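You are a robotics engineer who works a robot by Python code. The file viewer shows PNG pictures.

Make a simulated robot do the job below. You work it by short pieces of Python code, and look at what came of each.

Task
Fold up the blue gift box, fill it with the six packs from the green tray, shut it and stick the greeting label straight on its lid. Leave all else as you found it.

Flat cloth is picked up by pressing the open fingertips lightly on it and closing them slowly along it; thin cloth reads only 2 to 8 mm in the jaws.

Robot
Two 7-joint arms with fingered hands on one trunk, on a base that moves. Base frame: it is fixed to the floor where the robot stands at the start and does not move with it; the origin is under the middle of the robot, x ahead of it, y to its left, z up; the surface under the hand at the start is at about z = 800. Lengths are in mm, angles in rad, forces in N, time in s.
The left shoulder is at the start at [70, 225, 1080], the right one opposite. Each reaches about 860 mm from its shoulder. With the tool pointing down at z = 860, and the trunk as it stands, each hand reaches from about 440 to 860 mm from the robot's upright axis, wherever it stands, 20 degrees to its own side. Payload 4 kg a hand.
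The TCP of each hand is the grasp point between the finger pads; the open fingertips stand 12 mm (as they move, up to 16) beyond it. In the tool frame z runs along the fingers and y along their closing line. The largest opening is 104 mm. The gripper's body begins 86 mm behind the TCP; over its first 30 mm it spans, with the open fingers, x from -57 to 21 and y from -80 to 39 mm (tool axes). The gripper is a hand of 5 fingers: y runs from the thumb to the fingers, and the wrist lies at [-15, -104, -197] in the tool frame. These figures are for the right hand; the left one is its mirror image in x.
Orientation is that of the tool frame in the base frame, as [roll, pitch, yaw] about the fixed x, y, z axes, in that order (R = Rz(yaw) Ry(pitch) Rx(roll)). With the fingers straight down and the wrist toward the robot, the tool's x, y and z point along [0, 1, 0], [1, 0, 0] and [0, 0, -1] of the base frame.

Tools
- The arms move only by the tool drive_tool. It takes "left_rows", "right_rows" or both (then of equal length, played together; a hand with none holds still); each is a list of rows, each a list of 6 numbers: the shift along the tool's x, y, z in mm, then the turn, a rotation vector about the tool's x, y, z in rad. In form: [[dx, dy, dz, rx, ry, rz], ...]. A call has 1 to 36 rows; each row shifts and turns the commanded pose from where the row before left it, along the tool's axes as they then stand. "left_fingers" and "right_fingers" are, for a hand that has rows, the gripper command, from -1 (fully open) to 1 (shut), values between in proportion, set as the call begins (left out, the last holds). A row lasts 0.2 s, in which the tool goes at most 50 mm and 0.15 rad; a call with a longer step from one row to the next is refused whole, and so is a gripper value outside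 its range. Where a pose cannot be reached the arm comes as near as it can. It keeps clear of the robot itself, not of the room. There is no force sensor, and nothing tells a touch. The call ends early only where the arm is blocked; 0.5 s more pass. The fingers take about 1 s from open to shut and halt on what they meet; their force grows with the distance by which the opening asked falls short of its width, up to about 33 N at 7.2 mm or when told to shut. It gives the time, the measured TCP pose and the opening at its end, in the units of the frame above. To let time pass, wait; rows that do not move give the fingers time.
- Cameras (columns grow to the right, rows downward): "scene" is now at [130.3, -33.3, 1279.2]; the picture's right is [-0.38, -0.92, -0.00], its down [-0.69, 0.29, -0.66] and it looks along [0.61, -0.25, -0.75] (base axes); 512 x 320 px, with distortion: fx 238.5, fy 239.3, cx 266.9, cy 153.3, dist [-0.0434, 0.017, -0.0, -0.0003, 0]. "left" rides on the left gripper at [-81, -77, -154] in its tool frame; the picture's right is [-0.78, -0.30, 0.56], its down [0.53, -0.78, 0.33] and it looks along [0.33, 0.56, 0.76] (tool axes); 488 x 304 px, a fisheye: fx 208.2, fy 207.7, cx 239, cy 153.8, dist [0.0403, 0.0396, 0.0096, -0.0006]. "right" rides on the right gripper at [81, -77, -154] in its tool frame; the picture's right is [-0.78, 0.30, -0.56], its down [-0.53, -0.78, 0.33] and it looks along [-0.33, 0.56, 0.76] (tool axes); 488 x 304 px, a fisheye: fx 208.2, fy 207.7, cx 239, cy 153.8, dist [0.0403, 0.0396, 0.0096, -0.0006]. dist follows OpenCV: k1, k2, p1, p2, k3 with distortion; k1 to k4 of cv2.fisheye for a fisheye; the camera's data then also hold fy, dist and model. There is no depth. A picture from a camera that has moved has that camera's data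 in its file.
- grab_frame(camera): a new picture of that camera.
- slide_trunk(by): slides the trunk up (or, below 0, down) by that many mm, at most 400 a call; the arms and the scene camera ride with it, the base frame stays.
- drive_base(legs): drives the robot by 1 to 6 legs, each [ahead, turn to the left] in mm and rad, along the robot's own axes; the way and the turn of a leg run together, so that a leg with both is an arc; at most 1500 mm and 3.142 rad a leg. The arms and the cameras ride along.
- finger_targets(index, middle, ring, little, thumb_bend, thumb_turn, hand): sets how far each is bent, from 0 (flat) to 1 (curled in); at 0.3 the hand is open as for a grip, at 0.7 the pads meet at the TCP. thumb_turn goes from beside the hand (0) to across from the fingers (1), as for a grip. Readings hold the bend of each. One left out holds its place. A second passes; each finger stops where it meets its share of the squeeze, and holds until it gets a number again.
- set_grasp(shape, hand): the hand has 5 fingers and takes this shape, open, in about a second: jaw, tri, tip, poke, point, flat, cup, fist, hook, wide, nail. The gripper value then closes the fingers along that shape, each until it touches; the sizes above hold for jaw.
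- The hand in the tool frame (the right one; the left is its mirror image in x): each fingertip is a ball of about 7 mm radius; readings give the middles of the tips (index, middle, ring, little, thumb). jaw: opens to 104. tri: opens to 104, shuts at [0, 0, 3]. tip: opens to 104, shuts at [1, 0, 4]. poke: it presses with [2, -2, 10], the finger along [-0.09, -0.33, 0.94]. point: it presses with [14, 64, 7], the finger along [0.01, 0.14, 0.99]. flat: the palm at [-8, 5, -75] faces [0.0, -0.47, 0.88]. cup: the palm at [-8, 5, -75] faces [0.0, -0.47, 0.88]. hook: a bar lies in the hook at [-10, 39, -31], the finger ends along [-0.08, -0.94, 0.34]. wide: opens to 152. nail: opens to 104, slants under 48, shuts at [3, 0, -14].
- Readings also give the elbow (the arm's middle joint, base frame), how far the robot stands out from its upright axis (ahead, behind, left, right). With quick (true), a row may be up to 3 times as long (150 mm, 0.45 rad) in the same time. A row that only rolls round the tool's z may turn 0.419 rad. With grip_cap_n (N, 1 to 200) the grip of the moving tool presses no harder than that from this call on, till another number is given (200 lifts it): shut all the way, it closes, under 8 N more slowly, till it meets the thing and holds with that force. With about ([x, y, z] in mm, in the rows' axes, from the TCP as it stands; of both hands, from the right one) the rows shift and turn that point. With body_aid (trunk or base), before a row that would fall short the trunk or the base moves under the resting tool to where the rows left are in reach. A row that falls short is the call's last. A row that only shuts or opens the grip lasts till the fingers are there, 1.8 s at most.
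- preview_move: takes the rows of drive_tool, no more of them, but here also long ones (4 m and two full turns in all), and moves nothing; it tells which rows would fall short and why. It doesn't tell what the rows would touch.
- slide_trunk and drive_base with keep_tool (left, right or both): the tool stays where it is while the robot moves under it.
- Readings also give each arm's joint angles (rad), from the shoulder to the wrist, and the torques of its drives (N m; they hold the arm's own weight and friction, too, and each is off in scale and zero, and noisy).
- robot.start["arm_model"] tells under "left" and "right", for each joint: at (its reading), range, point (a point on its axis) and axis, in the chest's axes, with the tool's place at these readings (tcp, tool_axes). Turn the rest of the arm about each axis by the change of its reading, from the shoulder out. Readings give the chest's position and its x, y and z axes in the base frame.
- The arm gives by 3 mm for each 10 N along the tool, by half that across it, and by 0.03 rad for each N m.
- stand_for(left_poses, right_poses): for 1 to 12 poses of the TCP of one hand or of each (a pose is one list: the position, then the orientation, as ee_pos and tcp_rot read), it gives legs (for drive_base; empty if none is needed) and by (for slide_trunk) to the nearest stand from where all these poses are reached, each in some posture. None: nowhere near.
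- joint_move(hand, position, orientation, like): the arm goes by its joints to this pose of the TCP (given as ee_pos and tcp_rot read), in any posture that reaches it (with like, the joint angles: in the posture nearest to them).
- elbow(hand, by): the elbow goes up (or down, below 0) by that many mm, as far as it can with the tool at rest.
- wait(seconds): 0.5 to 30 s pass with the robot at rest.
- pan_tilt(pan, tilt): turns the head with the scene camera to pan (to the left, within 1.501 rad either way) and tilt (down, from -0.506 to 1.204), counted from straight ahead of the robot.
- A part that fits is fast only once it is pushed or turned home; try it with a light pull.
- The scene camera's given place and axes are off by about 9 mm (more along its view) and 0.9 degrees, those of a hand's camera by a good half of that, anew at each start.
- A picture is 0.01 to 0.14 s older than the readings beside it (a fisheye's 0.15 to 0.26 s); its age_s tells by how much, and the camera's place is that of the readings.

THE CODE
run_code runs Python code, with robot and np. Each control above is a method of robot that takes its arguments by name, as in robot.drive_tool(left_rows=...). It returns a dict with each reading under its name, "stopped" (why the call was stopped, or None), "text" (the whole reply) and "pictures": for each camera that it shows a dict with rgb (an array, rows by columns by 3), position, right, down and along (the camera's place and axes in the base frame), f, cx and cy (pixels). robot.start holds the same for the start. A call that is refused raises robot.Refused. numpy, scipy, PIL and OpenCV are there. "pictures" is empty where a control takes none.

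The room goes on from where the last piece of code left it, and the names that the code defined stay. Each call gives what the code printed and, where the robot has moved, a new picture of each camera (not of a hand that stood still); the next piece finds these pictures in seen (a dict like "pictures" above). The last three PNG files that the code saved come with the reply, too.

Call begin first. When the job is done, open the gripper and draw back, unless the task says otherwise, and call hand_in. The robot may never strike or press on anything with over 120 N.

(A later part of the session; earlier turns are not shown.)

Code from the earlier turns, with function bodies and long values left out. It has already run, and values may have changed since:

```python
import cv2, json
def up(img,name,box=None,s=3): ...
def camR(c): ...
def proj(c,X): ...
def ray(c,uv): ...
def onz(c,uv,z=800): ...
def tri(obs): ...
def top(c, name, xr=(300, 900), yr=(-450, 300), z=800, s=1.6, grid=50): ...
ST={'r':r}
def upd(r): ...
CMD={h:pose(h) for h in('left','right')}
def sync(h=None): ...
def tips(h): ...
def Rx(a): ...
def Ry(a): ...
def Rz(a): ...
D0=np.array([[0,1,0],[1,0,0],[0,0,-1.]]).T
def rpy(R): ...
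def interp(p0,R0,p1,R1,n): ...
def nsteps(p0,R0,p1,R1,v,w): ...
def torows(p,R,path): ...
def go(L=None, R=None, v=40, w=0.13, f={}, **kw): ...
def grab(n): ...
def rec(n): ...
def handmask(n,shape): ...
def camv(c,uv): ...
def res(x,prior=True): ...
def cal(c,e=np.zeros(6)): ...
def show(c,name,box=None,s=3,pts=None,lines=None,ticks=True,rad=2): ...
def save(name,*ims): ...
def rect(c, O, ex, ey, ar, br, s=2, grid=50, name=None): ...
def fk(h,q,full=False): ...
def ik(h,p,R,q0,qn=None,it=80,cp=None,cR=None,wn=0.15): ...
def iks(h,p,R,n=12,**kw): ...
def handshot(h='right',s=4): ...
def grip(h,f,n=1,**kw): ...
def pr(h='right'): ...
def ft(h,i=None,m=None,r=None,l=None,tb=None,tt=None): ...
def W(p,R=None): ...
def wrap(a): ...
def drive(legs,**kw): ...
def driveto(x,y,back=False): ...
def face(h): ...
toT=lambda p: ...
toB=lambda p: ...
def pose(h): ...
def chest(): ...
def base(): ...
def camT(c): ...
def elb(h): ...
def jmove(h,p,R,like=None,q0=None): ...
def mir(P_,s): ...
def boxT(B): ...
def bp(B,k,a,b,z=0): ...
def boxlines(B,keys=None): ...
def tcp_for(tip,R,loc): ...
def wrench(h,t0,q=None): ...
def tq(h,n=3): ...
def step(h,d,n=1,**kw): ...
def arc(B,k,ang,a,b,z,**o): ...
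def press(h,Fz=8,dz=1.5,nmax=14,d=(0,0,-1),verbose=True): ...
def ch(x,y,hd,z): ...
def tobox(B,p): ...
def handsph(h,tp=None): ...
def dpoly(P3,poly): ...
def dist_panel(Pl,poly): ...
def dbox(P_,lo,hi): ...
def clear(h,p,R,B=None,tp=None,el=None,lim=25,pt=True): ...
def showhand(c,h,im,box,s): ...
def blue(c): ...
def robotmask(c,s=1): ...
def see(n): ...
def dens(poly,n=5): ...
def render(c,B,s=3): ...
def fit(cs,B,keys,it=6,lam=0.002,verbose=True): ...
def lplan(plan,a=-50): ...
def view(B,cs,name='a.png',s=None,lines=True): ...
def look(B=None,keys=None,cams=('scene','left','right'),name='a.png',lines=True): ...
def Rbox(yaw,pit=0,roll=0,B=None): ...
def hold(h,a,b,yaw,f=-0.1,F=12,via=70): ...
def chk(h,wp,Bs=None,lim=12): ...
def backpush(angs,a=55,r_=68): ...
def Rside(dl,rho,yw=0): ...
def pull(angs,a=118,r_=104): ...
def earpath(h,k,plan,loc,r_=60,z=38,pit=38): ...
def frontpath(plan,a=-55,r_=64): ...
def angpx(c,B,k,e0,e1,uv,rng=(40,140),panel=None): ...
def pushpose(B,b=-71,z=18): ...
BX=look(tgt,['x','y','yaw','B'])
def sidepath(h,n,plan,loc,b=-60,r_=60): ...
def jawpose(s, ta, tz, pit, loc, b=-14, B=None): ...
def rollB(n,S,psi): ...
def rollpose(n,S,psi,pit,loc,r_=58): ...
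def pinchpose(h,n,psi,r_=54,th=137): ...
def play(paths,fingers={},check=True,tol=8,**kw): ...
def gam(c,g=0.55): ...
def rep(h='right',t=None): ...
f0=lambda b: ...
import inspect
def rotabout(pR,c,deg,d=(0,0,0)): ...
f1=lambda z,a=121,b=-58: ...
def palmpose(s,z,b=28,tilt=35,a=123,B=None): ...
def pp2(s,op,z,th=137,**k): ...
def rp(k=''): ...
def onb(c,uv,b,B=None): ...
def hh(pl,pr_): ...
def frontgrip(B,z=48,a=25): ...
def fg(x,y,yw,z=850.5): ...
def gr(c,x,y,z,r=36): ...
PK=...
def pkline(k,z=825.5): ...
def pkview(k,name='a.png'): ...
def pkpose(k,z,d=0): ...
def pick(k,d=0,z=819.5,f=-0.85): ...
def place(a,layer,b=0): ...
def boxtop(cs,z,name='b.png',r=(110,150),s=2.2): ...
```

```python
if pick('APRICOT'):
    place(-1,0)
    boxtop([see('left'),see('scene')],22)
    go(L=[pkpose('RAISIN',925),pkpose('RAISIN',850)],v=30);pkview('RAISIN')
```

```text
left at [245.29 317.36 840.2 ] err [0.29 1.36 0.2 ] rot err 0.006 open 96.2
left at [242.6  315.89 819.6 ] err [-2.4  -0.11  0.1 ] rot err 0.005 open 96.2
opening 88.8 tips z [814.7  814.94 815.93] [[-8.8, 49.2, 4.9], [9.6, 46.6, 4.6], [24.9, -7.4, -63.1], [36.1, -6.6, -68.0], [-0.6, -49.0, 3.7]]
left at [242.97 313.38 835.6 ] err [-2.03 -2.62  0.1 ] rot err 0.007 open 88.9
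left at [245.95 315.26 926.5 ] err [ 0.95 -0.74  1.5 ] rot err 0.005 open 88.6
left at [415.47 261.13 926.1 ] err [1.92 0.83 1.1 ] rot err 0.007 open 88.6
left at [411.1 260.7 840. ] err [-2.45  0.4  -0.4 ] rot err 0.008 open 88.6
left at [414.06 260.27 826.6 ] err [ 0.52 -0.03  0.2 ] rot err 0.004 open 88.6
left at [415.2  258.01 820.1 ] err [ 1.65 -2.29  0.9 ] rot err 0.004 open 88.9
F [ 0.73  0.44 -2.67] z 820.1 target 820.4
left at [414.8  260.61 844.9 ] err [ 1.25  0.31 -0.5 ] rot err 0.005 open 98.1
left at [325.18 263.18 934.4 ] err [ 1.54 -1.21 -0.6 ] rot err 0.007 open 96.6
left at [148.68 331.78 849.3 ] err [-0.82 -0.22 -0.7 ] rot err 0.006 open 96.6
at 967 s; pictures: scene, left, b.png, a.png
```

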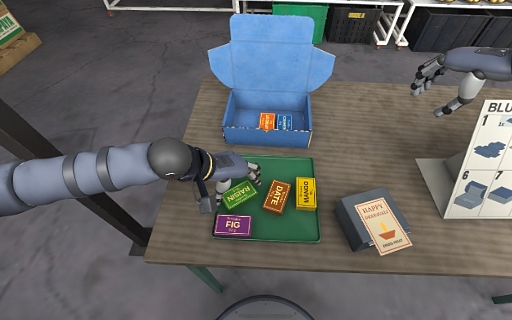

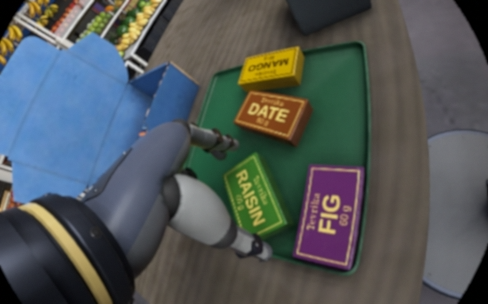

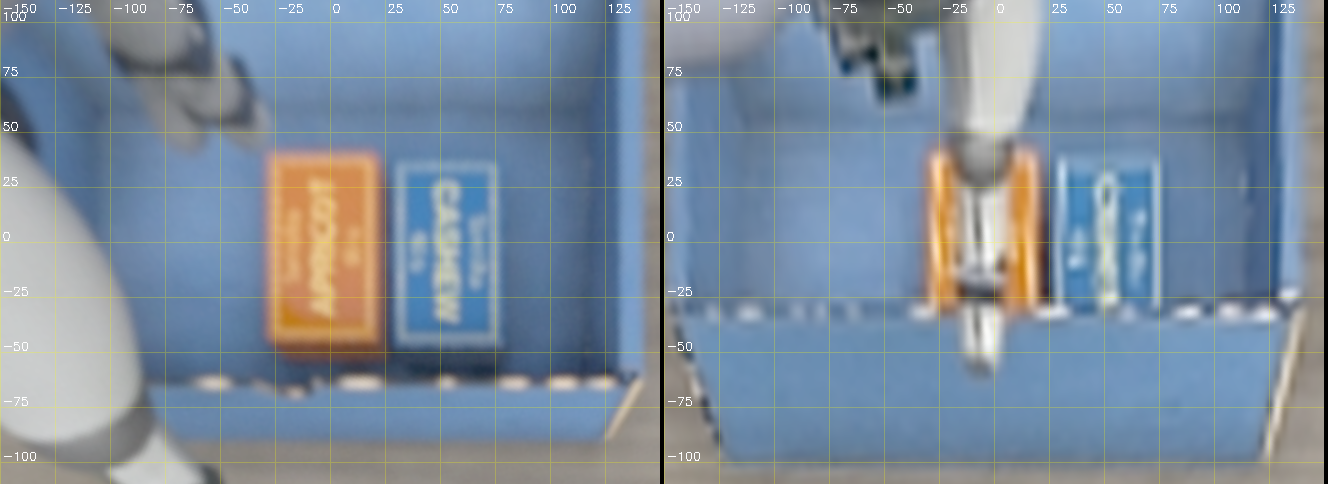

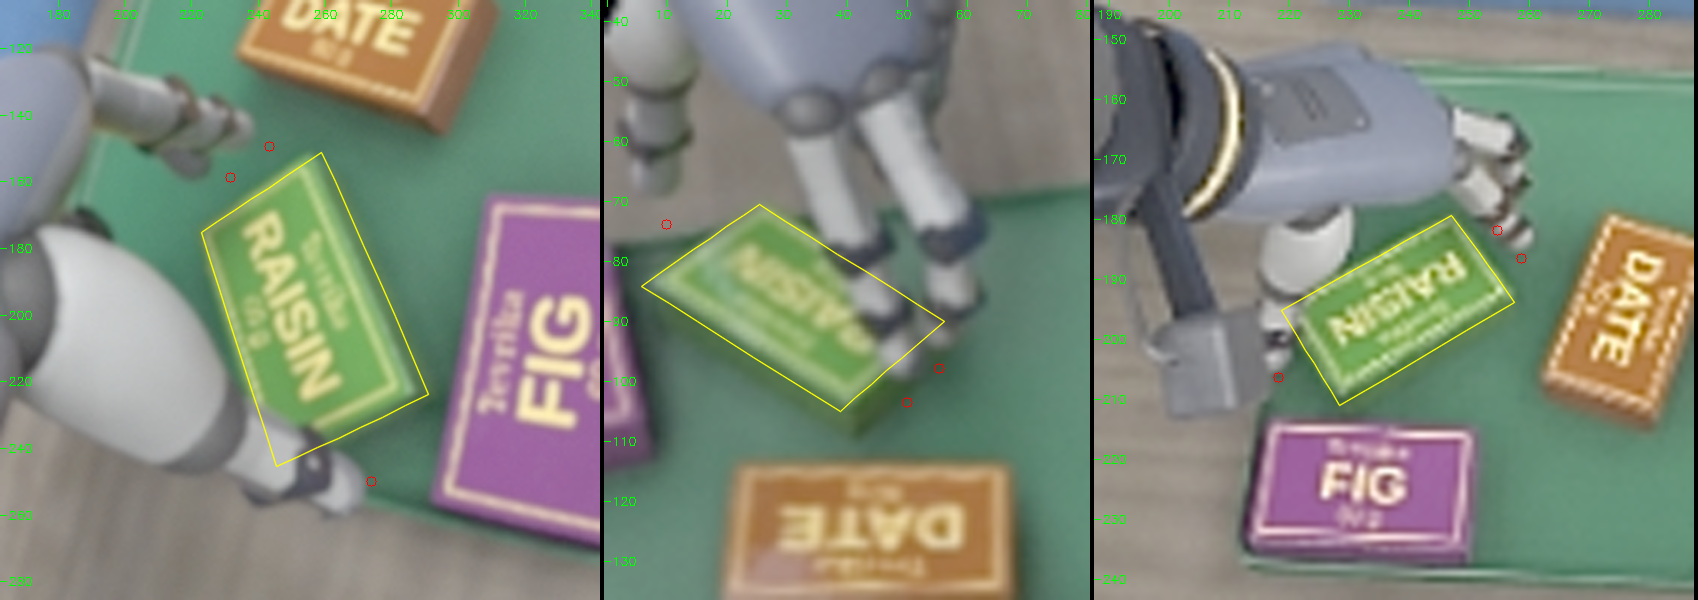

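```python
c=see('left');print([onz(c,uv,814).round() for uv in[(280,258),(320,269)]])
if pick('RAISIN',d=2.5,z=822):
    place(-57,0)
    boxtop([see('left'),see('scene')],22)
    go(L=[pkpose('DATE',925),pkpose('DATE',850)],v=30);pkview('DATE')
```

```text
[array([[113., 387., 814.]]), array([[ 73., 388., 814.]])]
left at [151.83 329.42 840.  ] err [ 0.9  -0.54  0.  ] rot err 0.007 open 94.1
left at [151.78 329.92 821.  ] err [ 0.85 -0.03 -1.  ] rot err 0.007 open 94.1
opening 82.1 tips z [817.83 817.33 818.23] [[-8.0, 47.5, 3.3], [9.9, 48.3, 3.9], [25.1, -6.5, -62.7], [35.8, -6.6, -68.3], [0.4, -47.4, 3.2]]
left at [152.75 329.5  838.4 ] err [ 1.82 -0.46  0.4 ] rot err 0.006 open 81.9
left at [151.52 327.75 924.3 ] err [ 0.59 -2.21 -0.7 ] rot err 0.007 open 81.9
left at [416.36 315.83 927.5 ] err [ 0.28 -0.41  2.5 ] rot err 0.007 open 82.7
left at [416.58 315.8  840.7 ] err [ 0.5  -0.44 -1.4 ] rot err 0.007 open 81.1
left at [415.14 316.39 827.9 ] err [-0.95  0.15 -0.2 ] rot err 0.004 open 81.1
left at [417.53 317.78 820.3 ] err [ 1.45  1.53 -1.  ] rot err 0.006 open 81.5
F [ 0.01 -1.57 -0.3 ] z 820.3 target 822.0999999999999
left at [417.25 317.68 846.8 ] err [ 1.16  1.44 -0.3 ] rot err 0.005 open 96.9
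left at [327.4  317.98 934.8 ] err [ 1.22 -2.34 -0.2 ] rot err 0.006 open 96.9
left at [147.32 233.31 847.4 ] err [-1.18  0.31 -2.6 ] rot err 0.007 open 96.9
at 987 s; pictures: scene, left, b.png, a.png
```

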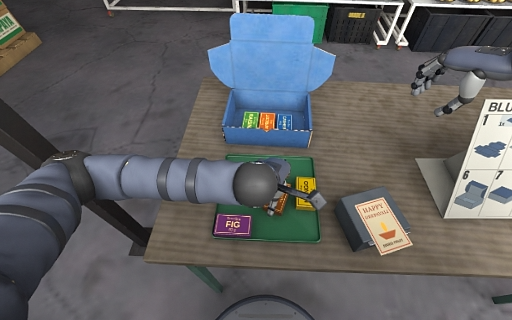

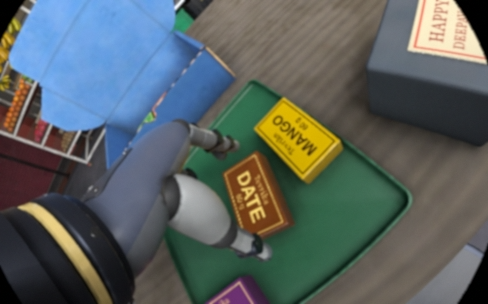

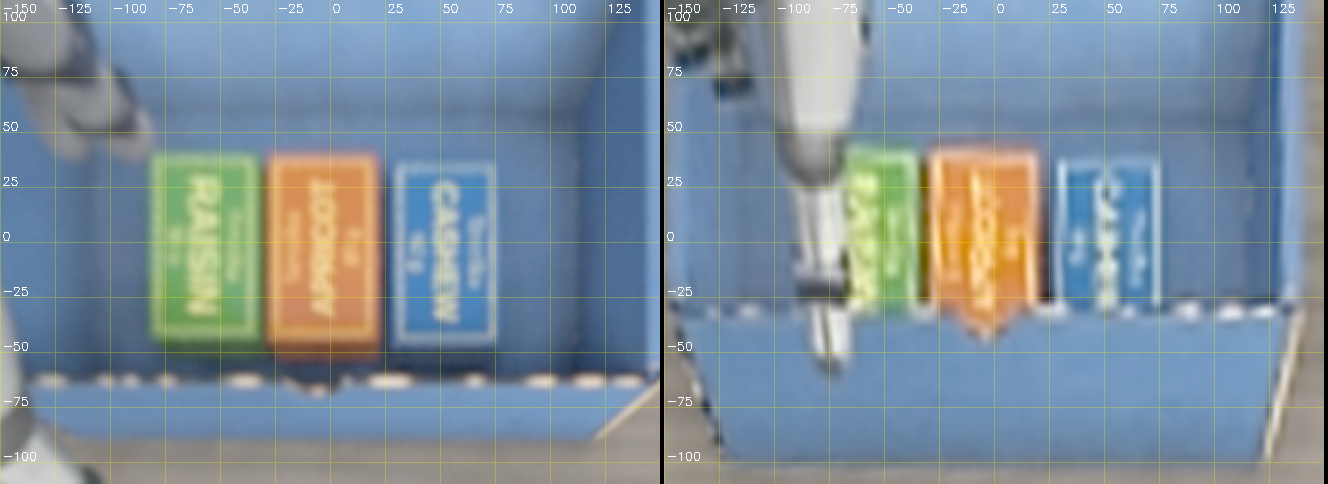

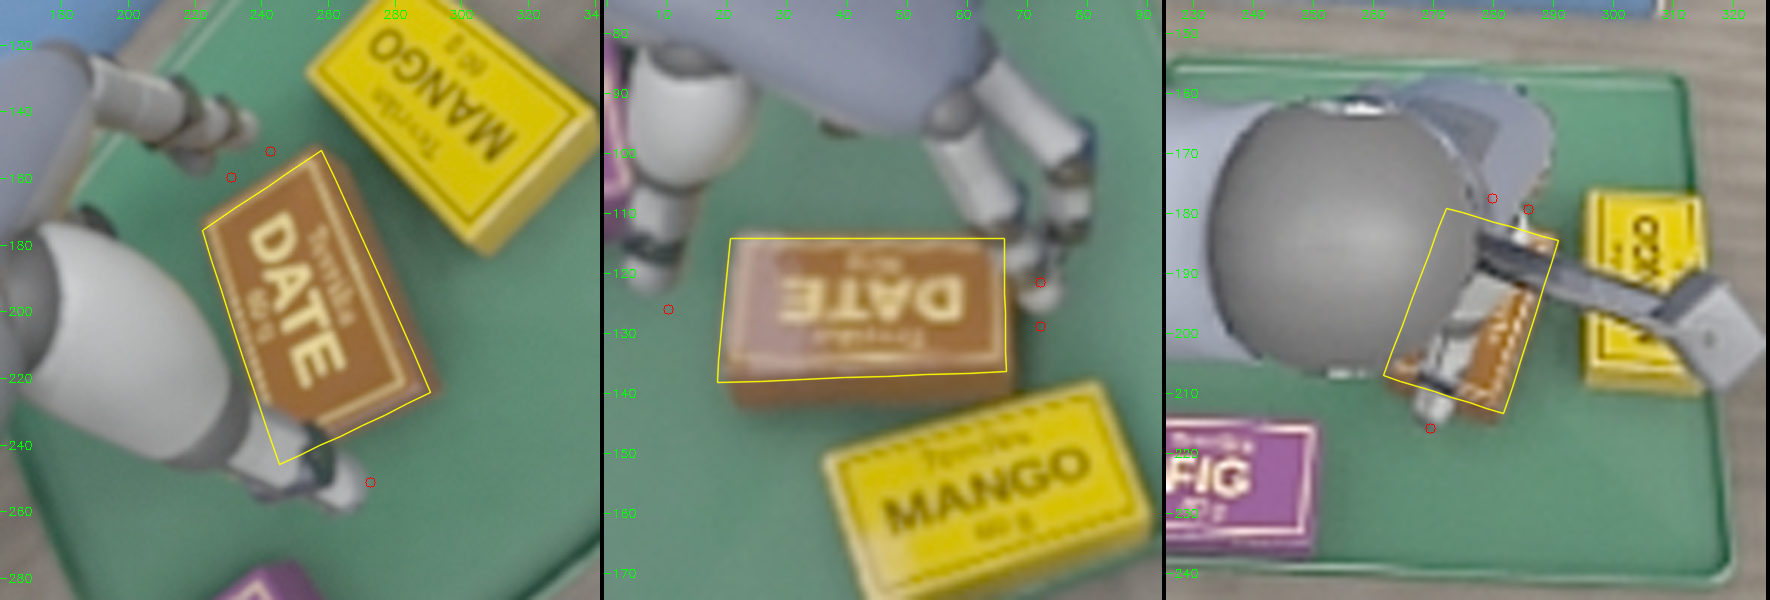

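```python
PK['DATE']=(149.5,233,-17.5)
if pick('DATE'):
    place(55,1)
    boxtop([see('left'),see('scene')],44)
    wp=[pkpose('MANGO',925),pkpose('MANGO',850)];chk('left',wp+[pkpose('MANGO',820)],lim=30);print(hh(wp[0],pose('right')))
    go(L=wp,v=30);pkview('MANGO')
```

```text
left at [149.07 230.09 841.2 ] err [-0.43 -2.91  1.2 ] rot err 0.007 open 95.1
left at [152.04 235.64 819.7 ] err [2.54 2.64 0.2 ] rot err 0.008 open 95.1
opening 86.0 tips z [814.64 815.21 816.23] [[-9.1, 47.7, 5.2], [8.2, 47.0, 4.5], [24.9, -7.3, -63.0], [35.8, -7.6, -67.9], [-0.2, -49.4, 3.6]]
left at [151.47 235.14 835.5 ] err [1.97 2.14 0.  ] rot err 0.007 open 86.0
left at [151.2 236.  925.8] err [1.7 3.  0.8] rot err 0.008 open 86.0
left at [412.82 209.02 924.9 ] err [ 1.81  4.67 -0.1 ] rot err 0.009 open 86.0
left at [412.63 201.63 863.8 ] err [ 1.63 -2.73  0.9 ] rot err 0.006 open 86.0
left at [408.49 205.77 850.  ] err [-2.51  1.42  1.1 ] rot err 0.003 open 86.8
left at [409.61 206.55 842.6 ] err [-1.39  2.19  1.8 ] rot err 0.003 open 86.8
F [ 1.69 -0.32 -2.88] z 842.6 target 842.8999999999999
left at [411.12 206.08 869.  ] err [0.12 1.72 1.1 ] rot err 0.003 open 97.5
left at [321.8  211.05 935.6 ] err [0.7  2.61 0.6 ] rot err 0.001 open 97.5
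0 [ 1.3   0.06 -1.56  1.9   0.67 -1.76  1.68] 0 []
1 [ 1.22  0.07 -1.71  1.83  0.55 -1.62  1.74] 0 ['tray-idx -1']
2 [ 1.17  0.06 -1.75  1.78  0.5  -1.58  1.75] 0 ['table-idx 8', 'tray-thumb -8']
(123, 'cam', 'cam')
left at [158.57 156.75 850.2 ] err [-1.93 -0.25  0.2 ] rot err 0.006 open 97.5
at 1007 s; pictures: scene, left, b.png, a.png
```

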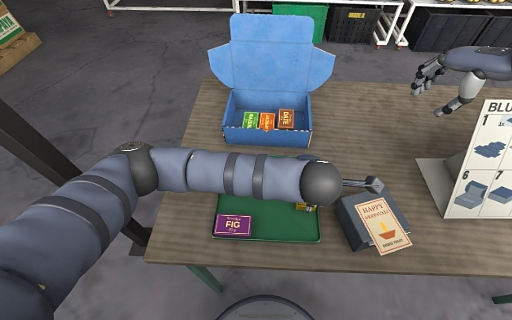

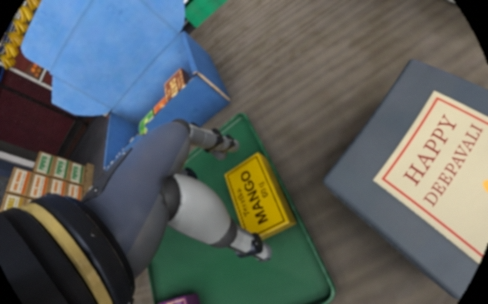

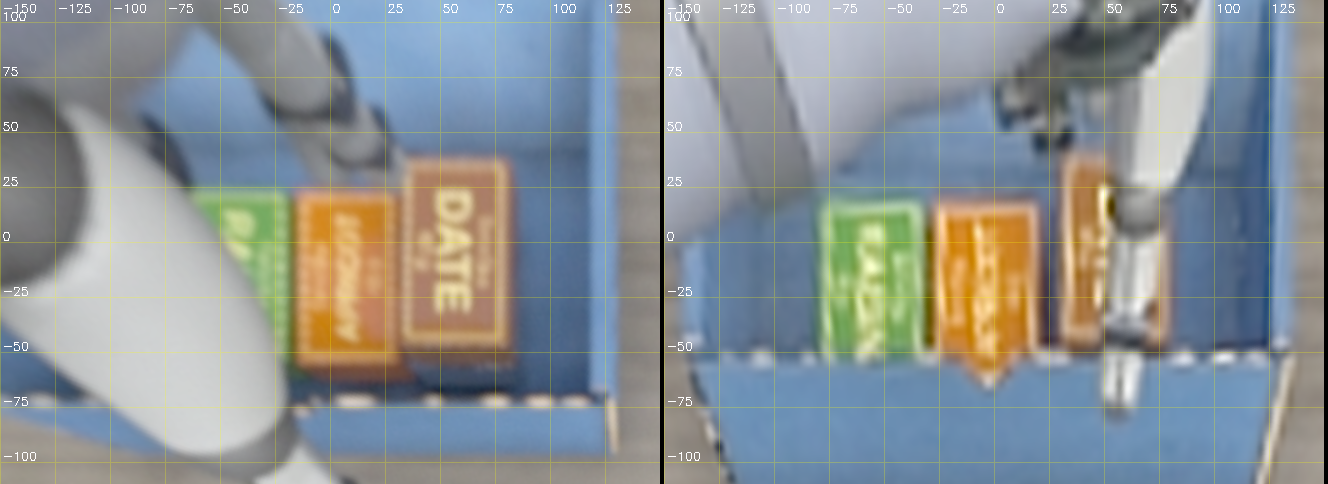

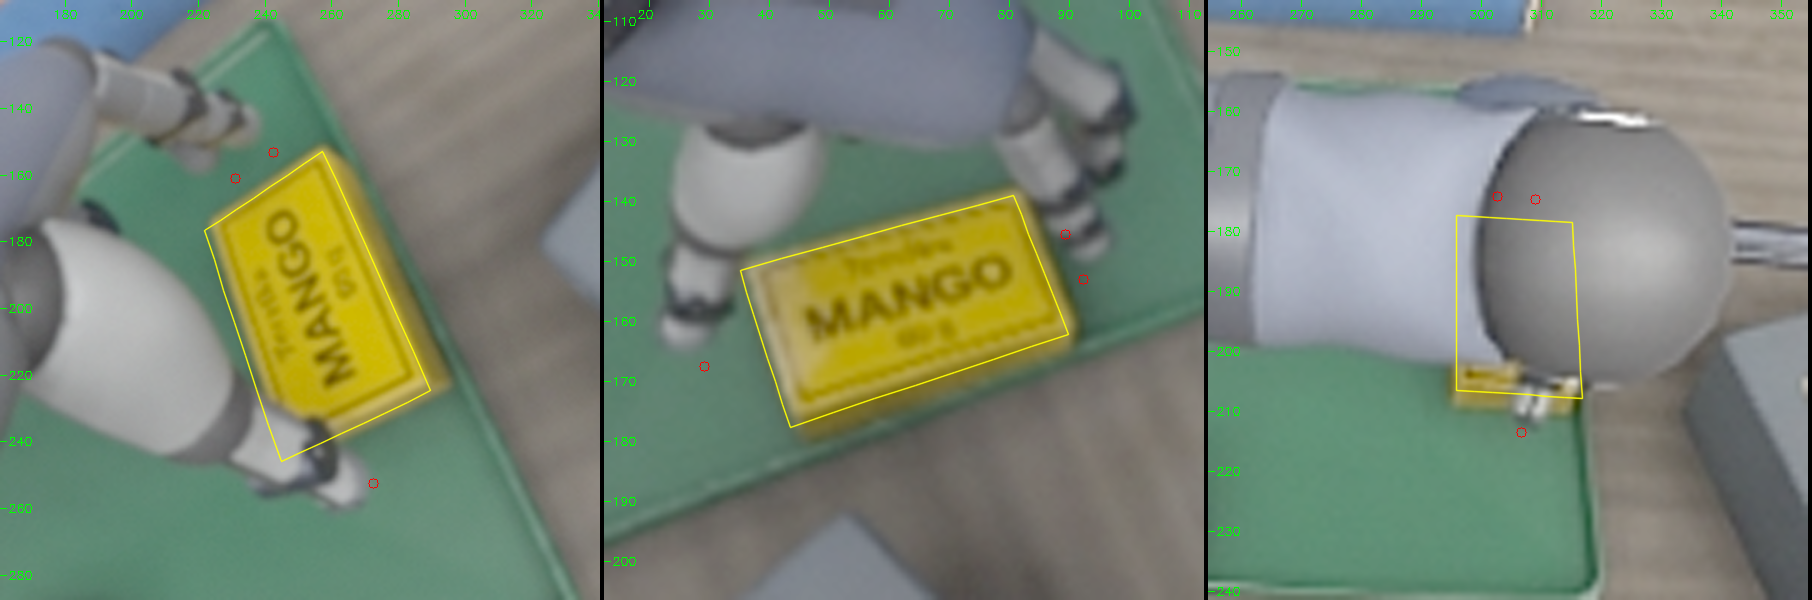

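```python
LABV=[see('left'),see('right')]
if pick('MANGO'):
    place(-1,1)
    boxtop([see('left'),see('scene')],44)
    wp=[(np.array([200,300,930.]),Rz(-50)@D0),pkpose('FIG',915),pkpose('FIG',850)];chk('left',wp+[pkpose('FIG',824)],lim=30)
    go(L=wp,v=30);pkview('FIG')
```

```text
left at [161.28 158.13 840.4 ] err [0.78 1.13 0.4 ] rot err 0.003 open 97.1
left at [161.8  156.82 817.6 ] err [ 1.3  -0.18 -1.9 ] rot err 0.003 open 97.1
opening 84.5 tips z [813.22 814.32 814.68] [[-7.9, 48.3, 4.7], [9.0, 47.7, 3.6], [24.5, -5.5, -64.7], [37.2, -6.4, -69.8], [0.1, -48.3, 2.8]]
left at [159.85 157.68 835.  ] err [-0.65  0.68 -0.5 ] rot err 0.003 open 84.5
left at [161.91 160.11 926.7 ] err [1.41 3.11 1.7 ] rot err 0.007 open 84.5
left at [413.67 259.52 923.5 ] err [ 0.13 -0.78 -1.5 ] rot err 0.005 open 82.9
left at [412.49 262.61 862.1 ] err [-1.06  2.31  1.3 ] rot err 0.003 open 83.0
left at [414.45 259.03 847.2 ] err [ 0.91 -1.27  0.4 ] rot err 0.003 open 83.0
left at [415.18 258.73 840.5 ] err [ 1.63 -1.56  1.1 ] rot err 0.008 open 83.0
F [ 0.32 -0.61 -0.75] z 840.5 target 840.8
left at [413.32 258.99 866.1 ] err [-0.23 -1.31  0.3 ] rot err 0.009 open 96.9
left at [322.22 263.92 934.5 ] err [-1.42 -0.46 -0.5 ] rot err 0.009 open 96.9
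0 [ 1.19  0.71 -1.33  2.06  1.03 -1.1   0.47] 0 []
1 [ 1.08  0.94 -1.31  2.29  1.47 -1.03 -0.34] 0 []
2 [ 0.95  0.93 -1.39  2.21  1.34 -0.93 -0.42] 0 ['tray-idx -1']
3 [ 0.9   0.91 -1.4   2.17  1.3  -0.9  -0.46] 0 ['table-idx 12', 'tray-idx -8']
left at [ 69.38 334.87 847.7 ] err [ 0.38 -4.13 -2.3 ] rot err 0.004 open 96.9
at 1028 s; pictures: scene, left, b.png, a.png
```

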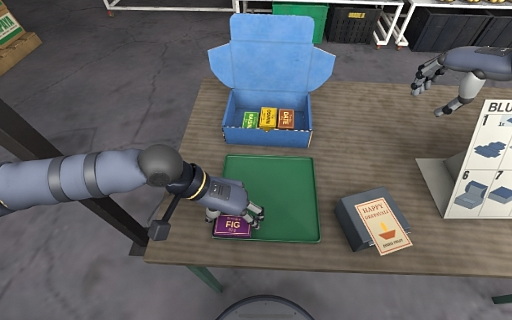

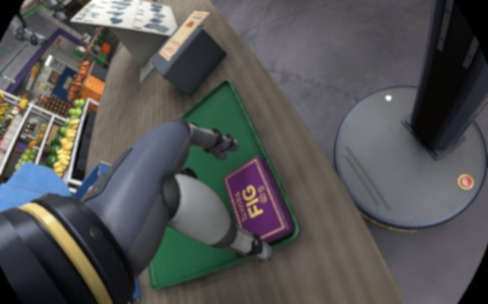

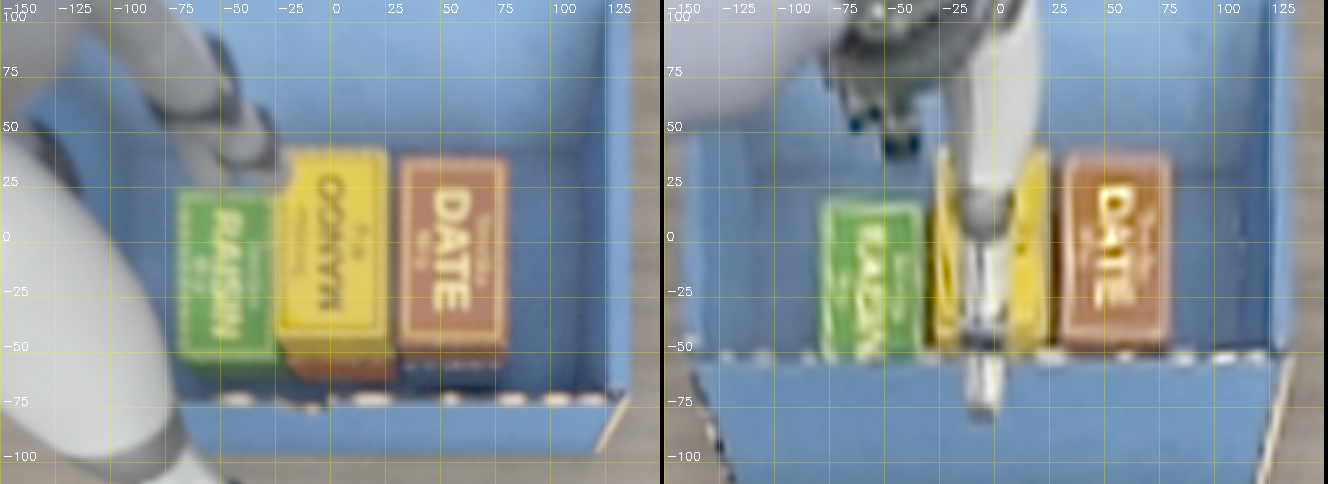

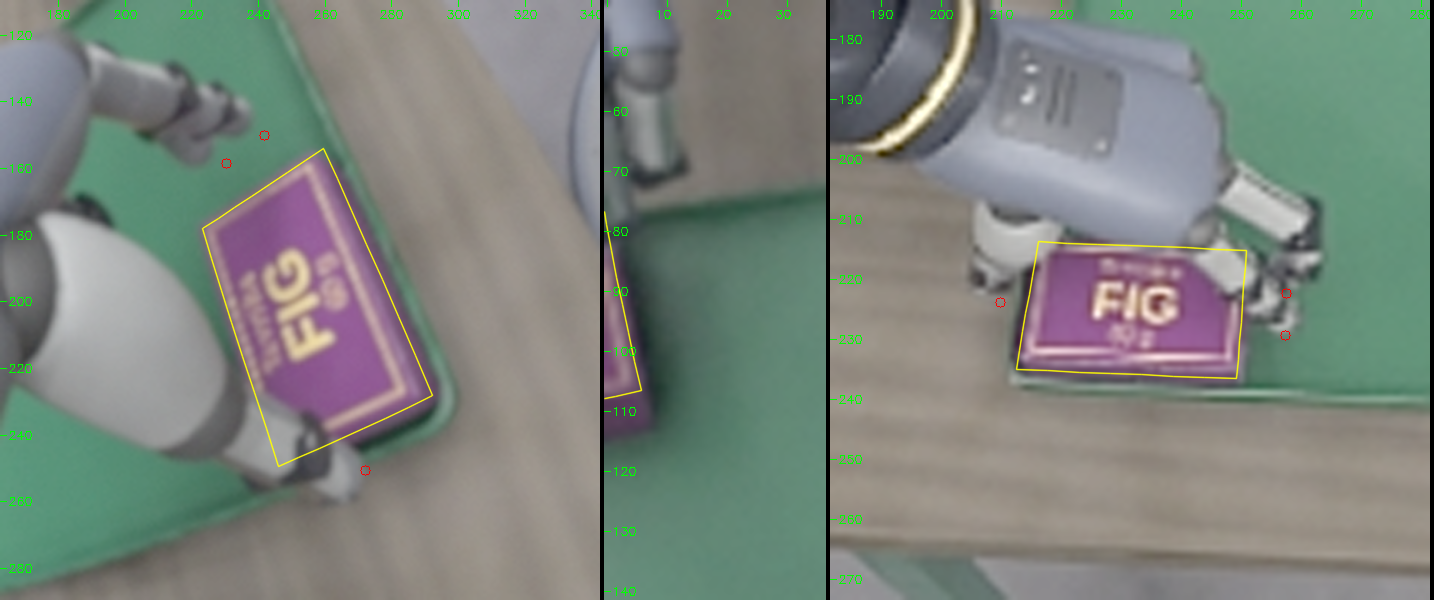

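```python
PK['FIG']=(70,338,-91)
sync('left');go(L=[pkpose('FIG',832)],v=10);e=pose('left')[0]-CMD['left'][0]
p,R=pkpose('FIG',824.8);go(L=[(p-e,R)],v=5);print(tips('left')[[0,1,4]])
grip('left',1,6,grip_cap_n=7);print(ST['r']['left_opening'],tips('left')[[0,1,4]])
p=CMD['left'][0]
go(L=[(p+[4,-10,1.5],R),(p+[14,-28,1.5],R),(p+[14,-28,0],R)],v=5);grip('left',-0.88,4)
PK['FIG']=(84,310,-91);go(L=[pkpose('FIG',850)],v=15);pkview('FIG')
```

```text
left at [ 70.6  339.98 831.5 ] err [ 0.6   1.98 -0.5 ] rot err 0.004 open 96.9
left at [ 71.15 338.58 824.  ] err [ 1.74  2.55 -1.3 ] rot err 0.004 open 96.9
[[ 61.19 282.62 819.7 ]
 [ 78.4  282.86 819.77]
 [ 71.75 396.17 821.66]]
82.4 [[ 60.91 292.46 819.99]
 [ 78.89 291.08 820.06]
 [ 72.37 386.79 820.07]]
left at [ 84.7  310.56 826.  ] err [1.3  2.53 0.7 ] rot err 0.005 open 82.3
left at [ 83.59 312.41 851.6 ] err [-0.41  2.41  1.6 ] rot err 0.005 open 96.7
at 1037 s; pictures: scene, left, a.png
```

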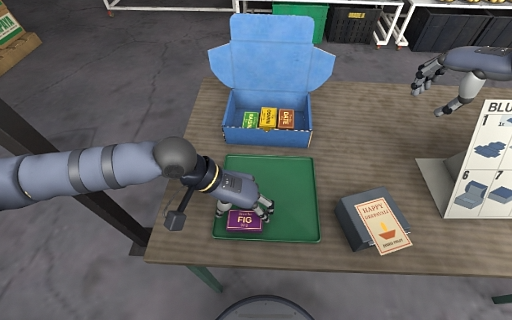

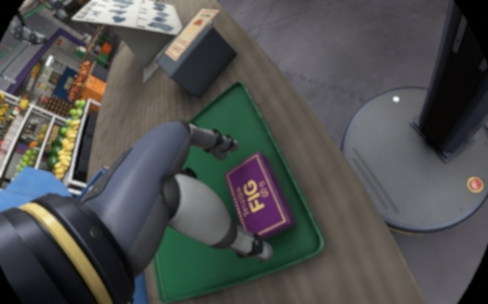

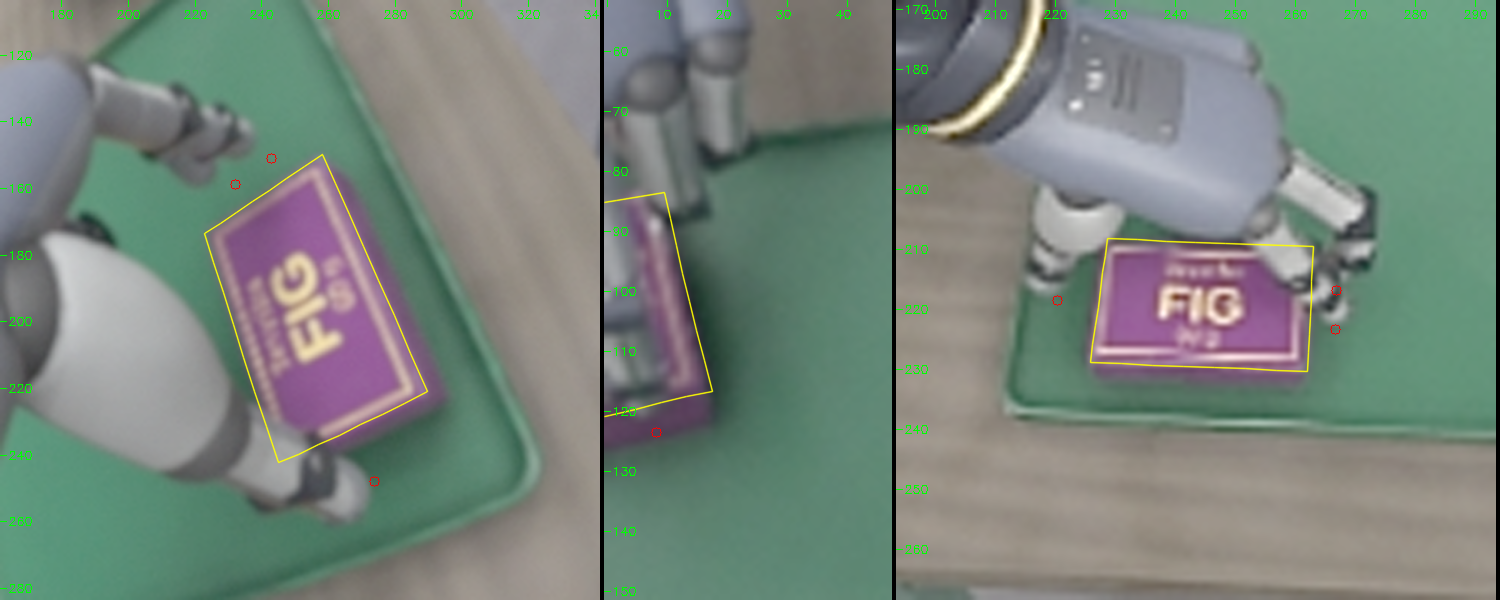

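```python
PK['FIG']=(84,311,-91)
if pick('FIG'):
    place(-57,1)
    boxtop([see('left'),see('scene')],44)
    go(L=[(np.array([270,470,960.]),Rz(-50)@D0)],v=30)
    B=look(BX,['x','y','yaw','B'])
```

```text
left at [ 85.44 311.52 838.7 ] err [ 1.44  0.52 -1.3 ] rot err 0.007 open 96.7
left at [ 84.84 311.76 818.9 ] err [ 0.84  0.76 -0.6 ] rot err 0.007 open 96.7
opening 90.3 tips z [815.3  815.36 814.57] [[-8.2, 51.1, 4.1], [8.8, 47.4, 4.1], [25.9, -7.2, -62.1], [36.2, -8.3, -68.1], [-0.2, -48.5, 4.6]]
at 1041 s; pictures: scene, left
```

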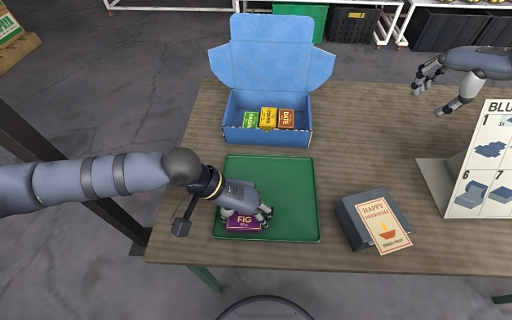

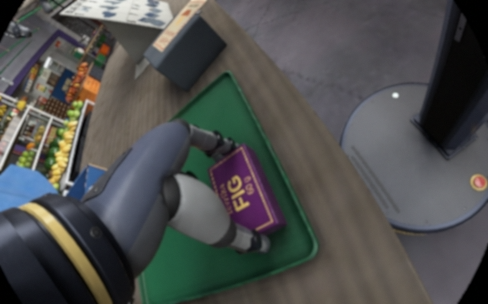

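```python
grip('left',1,3,grip_cap_n=10);print(ST['r']['left_opening'])
ST['zpick']=pose('left')[0][2];p=CMD['left'][0]
go(L=[(p+[0,0,16],None)],v=8);go(L=[(np.r_[p[:2],925],None)],v=25)
if ST['r']['left_opening']>76:
    place(-57,1)
    boxtop([see('left'),see('scene')],44)
    go(L=[(np.array([270,470,960.]),Rz(-50)@D0)],v=30)
    B=look(BX,['x','y','yaw','B'])
```

```text
89.3
left at [ 82.46 311.   834.7 ] err [-1.54  0.   -0.8 ] rot err 0.007 open 88.8
left at [ 85.37 313.08 926.3 ] err [1.37 2.08 1.3 ] rot err 0.007 open 88.8
left at [416.3  313.72 922.2 ] err [ 0.21 -2.53 -2.8 ] rot err 0.004 open 90.0
left at [413.85 316.82 867.8 ] err [-2.24  0.58  5.5 ] rot err 0.003 open 88.2
left at [418.27 316.43 847.9 ] err [ 2.18  0.19 -0.4 ] rot err 0.008 open 88.2
left at [418.58 315.8  841.2 ] err [ 2.49 -0.44 -0.5 ] rot err 0.010 open 87.8
F [ 1.17 -0.66 -3.27] z 841.2 target 842.3
left at [418.6  315.07 864.7 ] err [ 2.51 -1.17 -2.6 ] rot err 0.008 open 97.9
left at [330.18 321.48 932.6 ] err [ 4.    1.15 -2.4 ] rot err 0.011 open 96.5
left at [271.92 470.66 955.7 ] err [ 1.92  0.66 -4.3 ] rot err 0.008 open 96.5
fit {'x': 414.0, 'y': 259.5, 'yaw': 267.2, 'B': 87.8} sens [ 4.7  5.1 10.1  8.3]
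at 1058 s; pictures: scene, left, b.png, a.png
```

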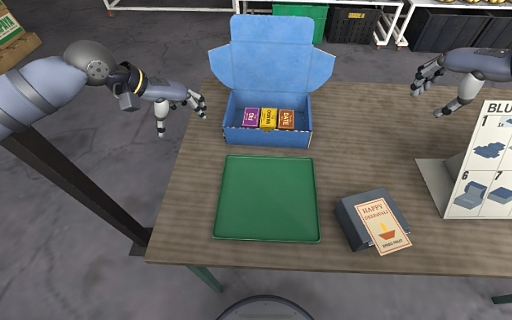

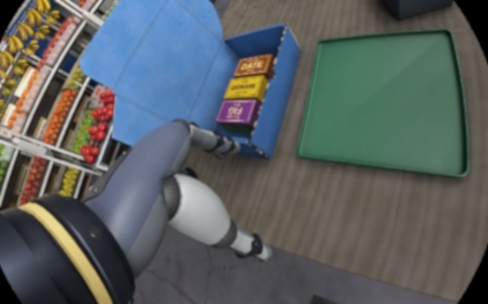

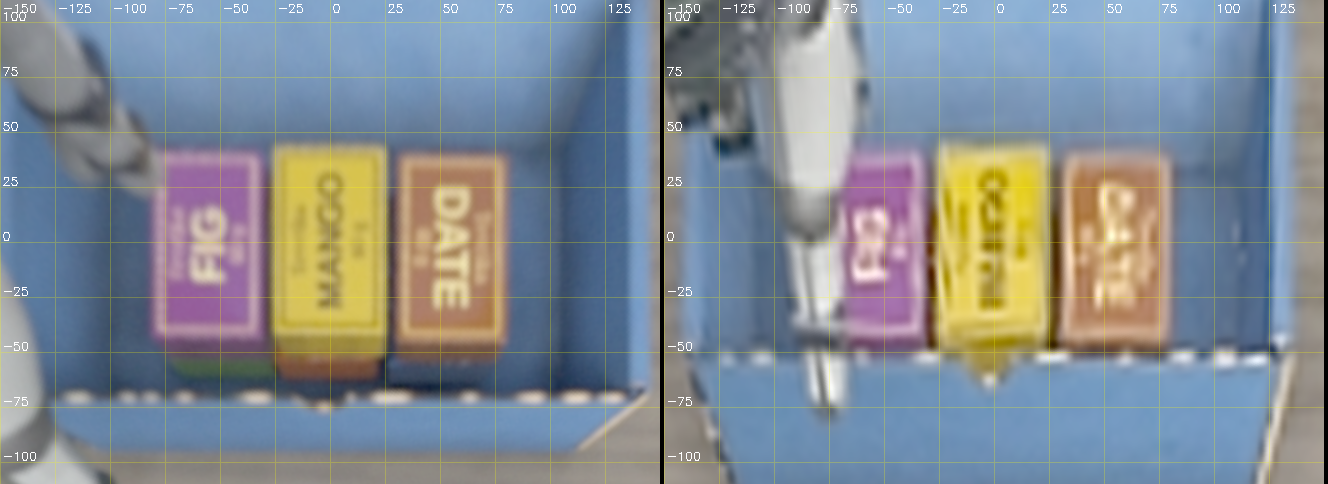

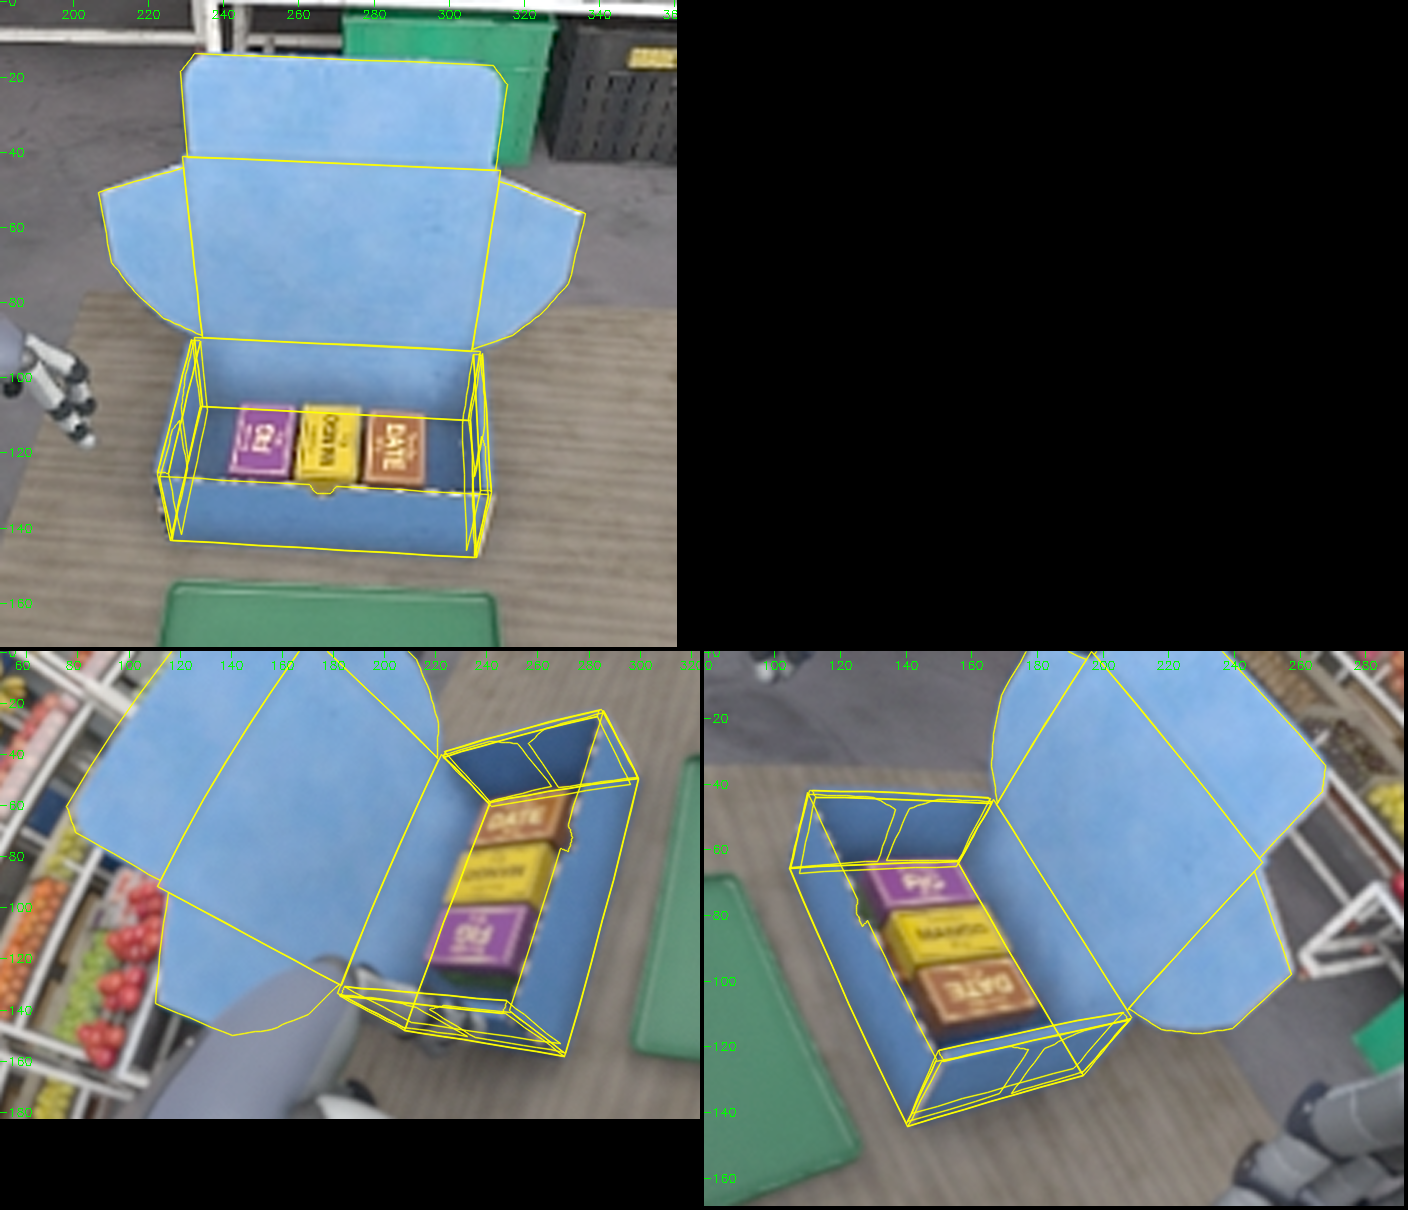

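```python
BX.update(B)
go(L=[(np.array([200,500,980.]),None)],R=[(np.array([170,30,1040.]),Rz(25)@Ry(-20)@D0)],v=30)
print(elb('right'),elb('left'))
drive([(80,0)]);print(chest()[0],elb('right'),elb('left'),ST['r']['left_joint angles'],ST['r']['right_joint angles'])
upd(robot.set_grasp(shape='poke',hand='left'));upd(robot.wait(seconds=1));sync();pr('left')
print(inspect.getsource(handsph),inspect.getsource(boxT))
upd(robot.pan_tilt(pan=0,tilt=0.72))
B=look(BX,['x','y','yaw','B']);BX.update(B)
```

```text
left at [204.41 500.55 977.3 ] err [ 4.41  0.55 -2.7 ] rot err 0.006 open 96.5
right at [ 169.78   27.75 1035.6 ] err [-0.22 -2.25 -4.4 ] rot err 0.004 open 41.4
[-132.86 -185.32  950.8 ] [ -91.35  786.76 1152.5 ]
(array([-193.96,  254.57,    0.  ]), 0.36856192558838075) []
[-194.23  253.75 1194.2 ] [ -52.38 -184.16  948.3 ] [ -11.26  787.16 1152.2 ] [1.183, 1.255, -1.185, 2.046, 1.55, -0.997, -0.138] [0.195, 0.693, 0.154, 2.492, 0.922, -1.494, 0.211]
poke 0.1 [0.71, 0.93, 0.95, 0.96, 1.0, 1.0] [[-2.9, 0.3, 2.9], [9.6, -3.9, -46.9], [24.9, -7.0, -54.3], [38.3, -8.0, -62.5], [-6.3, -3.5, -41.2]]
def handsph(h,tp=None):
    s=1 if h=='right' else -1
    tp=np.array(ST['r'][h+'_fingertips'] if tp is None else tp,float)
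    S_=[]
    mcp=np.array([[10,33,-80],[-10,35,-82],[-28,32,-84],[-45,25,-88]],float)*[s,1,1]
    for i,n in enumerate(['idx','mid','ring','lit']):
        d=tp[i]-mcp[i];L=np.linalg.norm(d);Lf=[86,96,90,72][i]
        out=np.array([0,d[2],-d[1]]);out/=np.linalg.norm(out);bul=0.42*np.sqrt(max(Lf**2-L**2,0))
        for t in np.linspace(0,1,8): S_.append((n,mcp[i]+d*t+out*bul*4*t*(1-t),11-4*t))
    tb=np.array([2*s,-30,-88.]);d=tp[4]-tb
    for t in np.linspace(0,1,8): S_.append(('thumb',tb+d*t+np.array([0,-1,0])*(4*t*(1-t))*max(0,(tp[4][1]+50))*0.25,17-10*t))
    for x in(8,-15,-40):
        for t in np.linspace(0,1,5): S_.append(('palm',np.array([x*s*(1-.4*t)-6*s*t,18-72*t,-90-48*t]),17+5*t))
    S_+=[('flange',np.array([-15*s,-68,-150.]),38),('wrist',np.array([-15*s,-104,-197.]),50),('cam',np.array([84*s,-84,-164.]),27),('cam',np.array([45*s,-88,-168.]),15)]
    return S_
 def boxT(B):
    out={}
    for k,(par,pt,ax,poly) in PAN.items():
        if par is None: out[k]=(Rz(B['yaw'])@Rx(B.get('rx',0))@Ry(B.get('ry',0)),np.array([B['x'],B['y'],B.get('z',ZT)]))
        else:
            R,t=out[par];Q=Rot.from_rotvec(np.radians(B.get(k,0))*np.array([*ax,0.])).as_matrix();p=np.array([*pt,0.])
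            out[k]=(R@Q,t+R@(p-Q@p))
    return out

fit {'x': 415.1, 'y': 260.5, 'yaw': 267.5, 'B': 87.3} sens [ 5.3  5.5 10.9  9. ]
at 1066 s; pictures: scene, right, left, a.png
```

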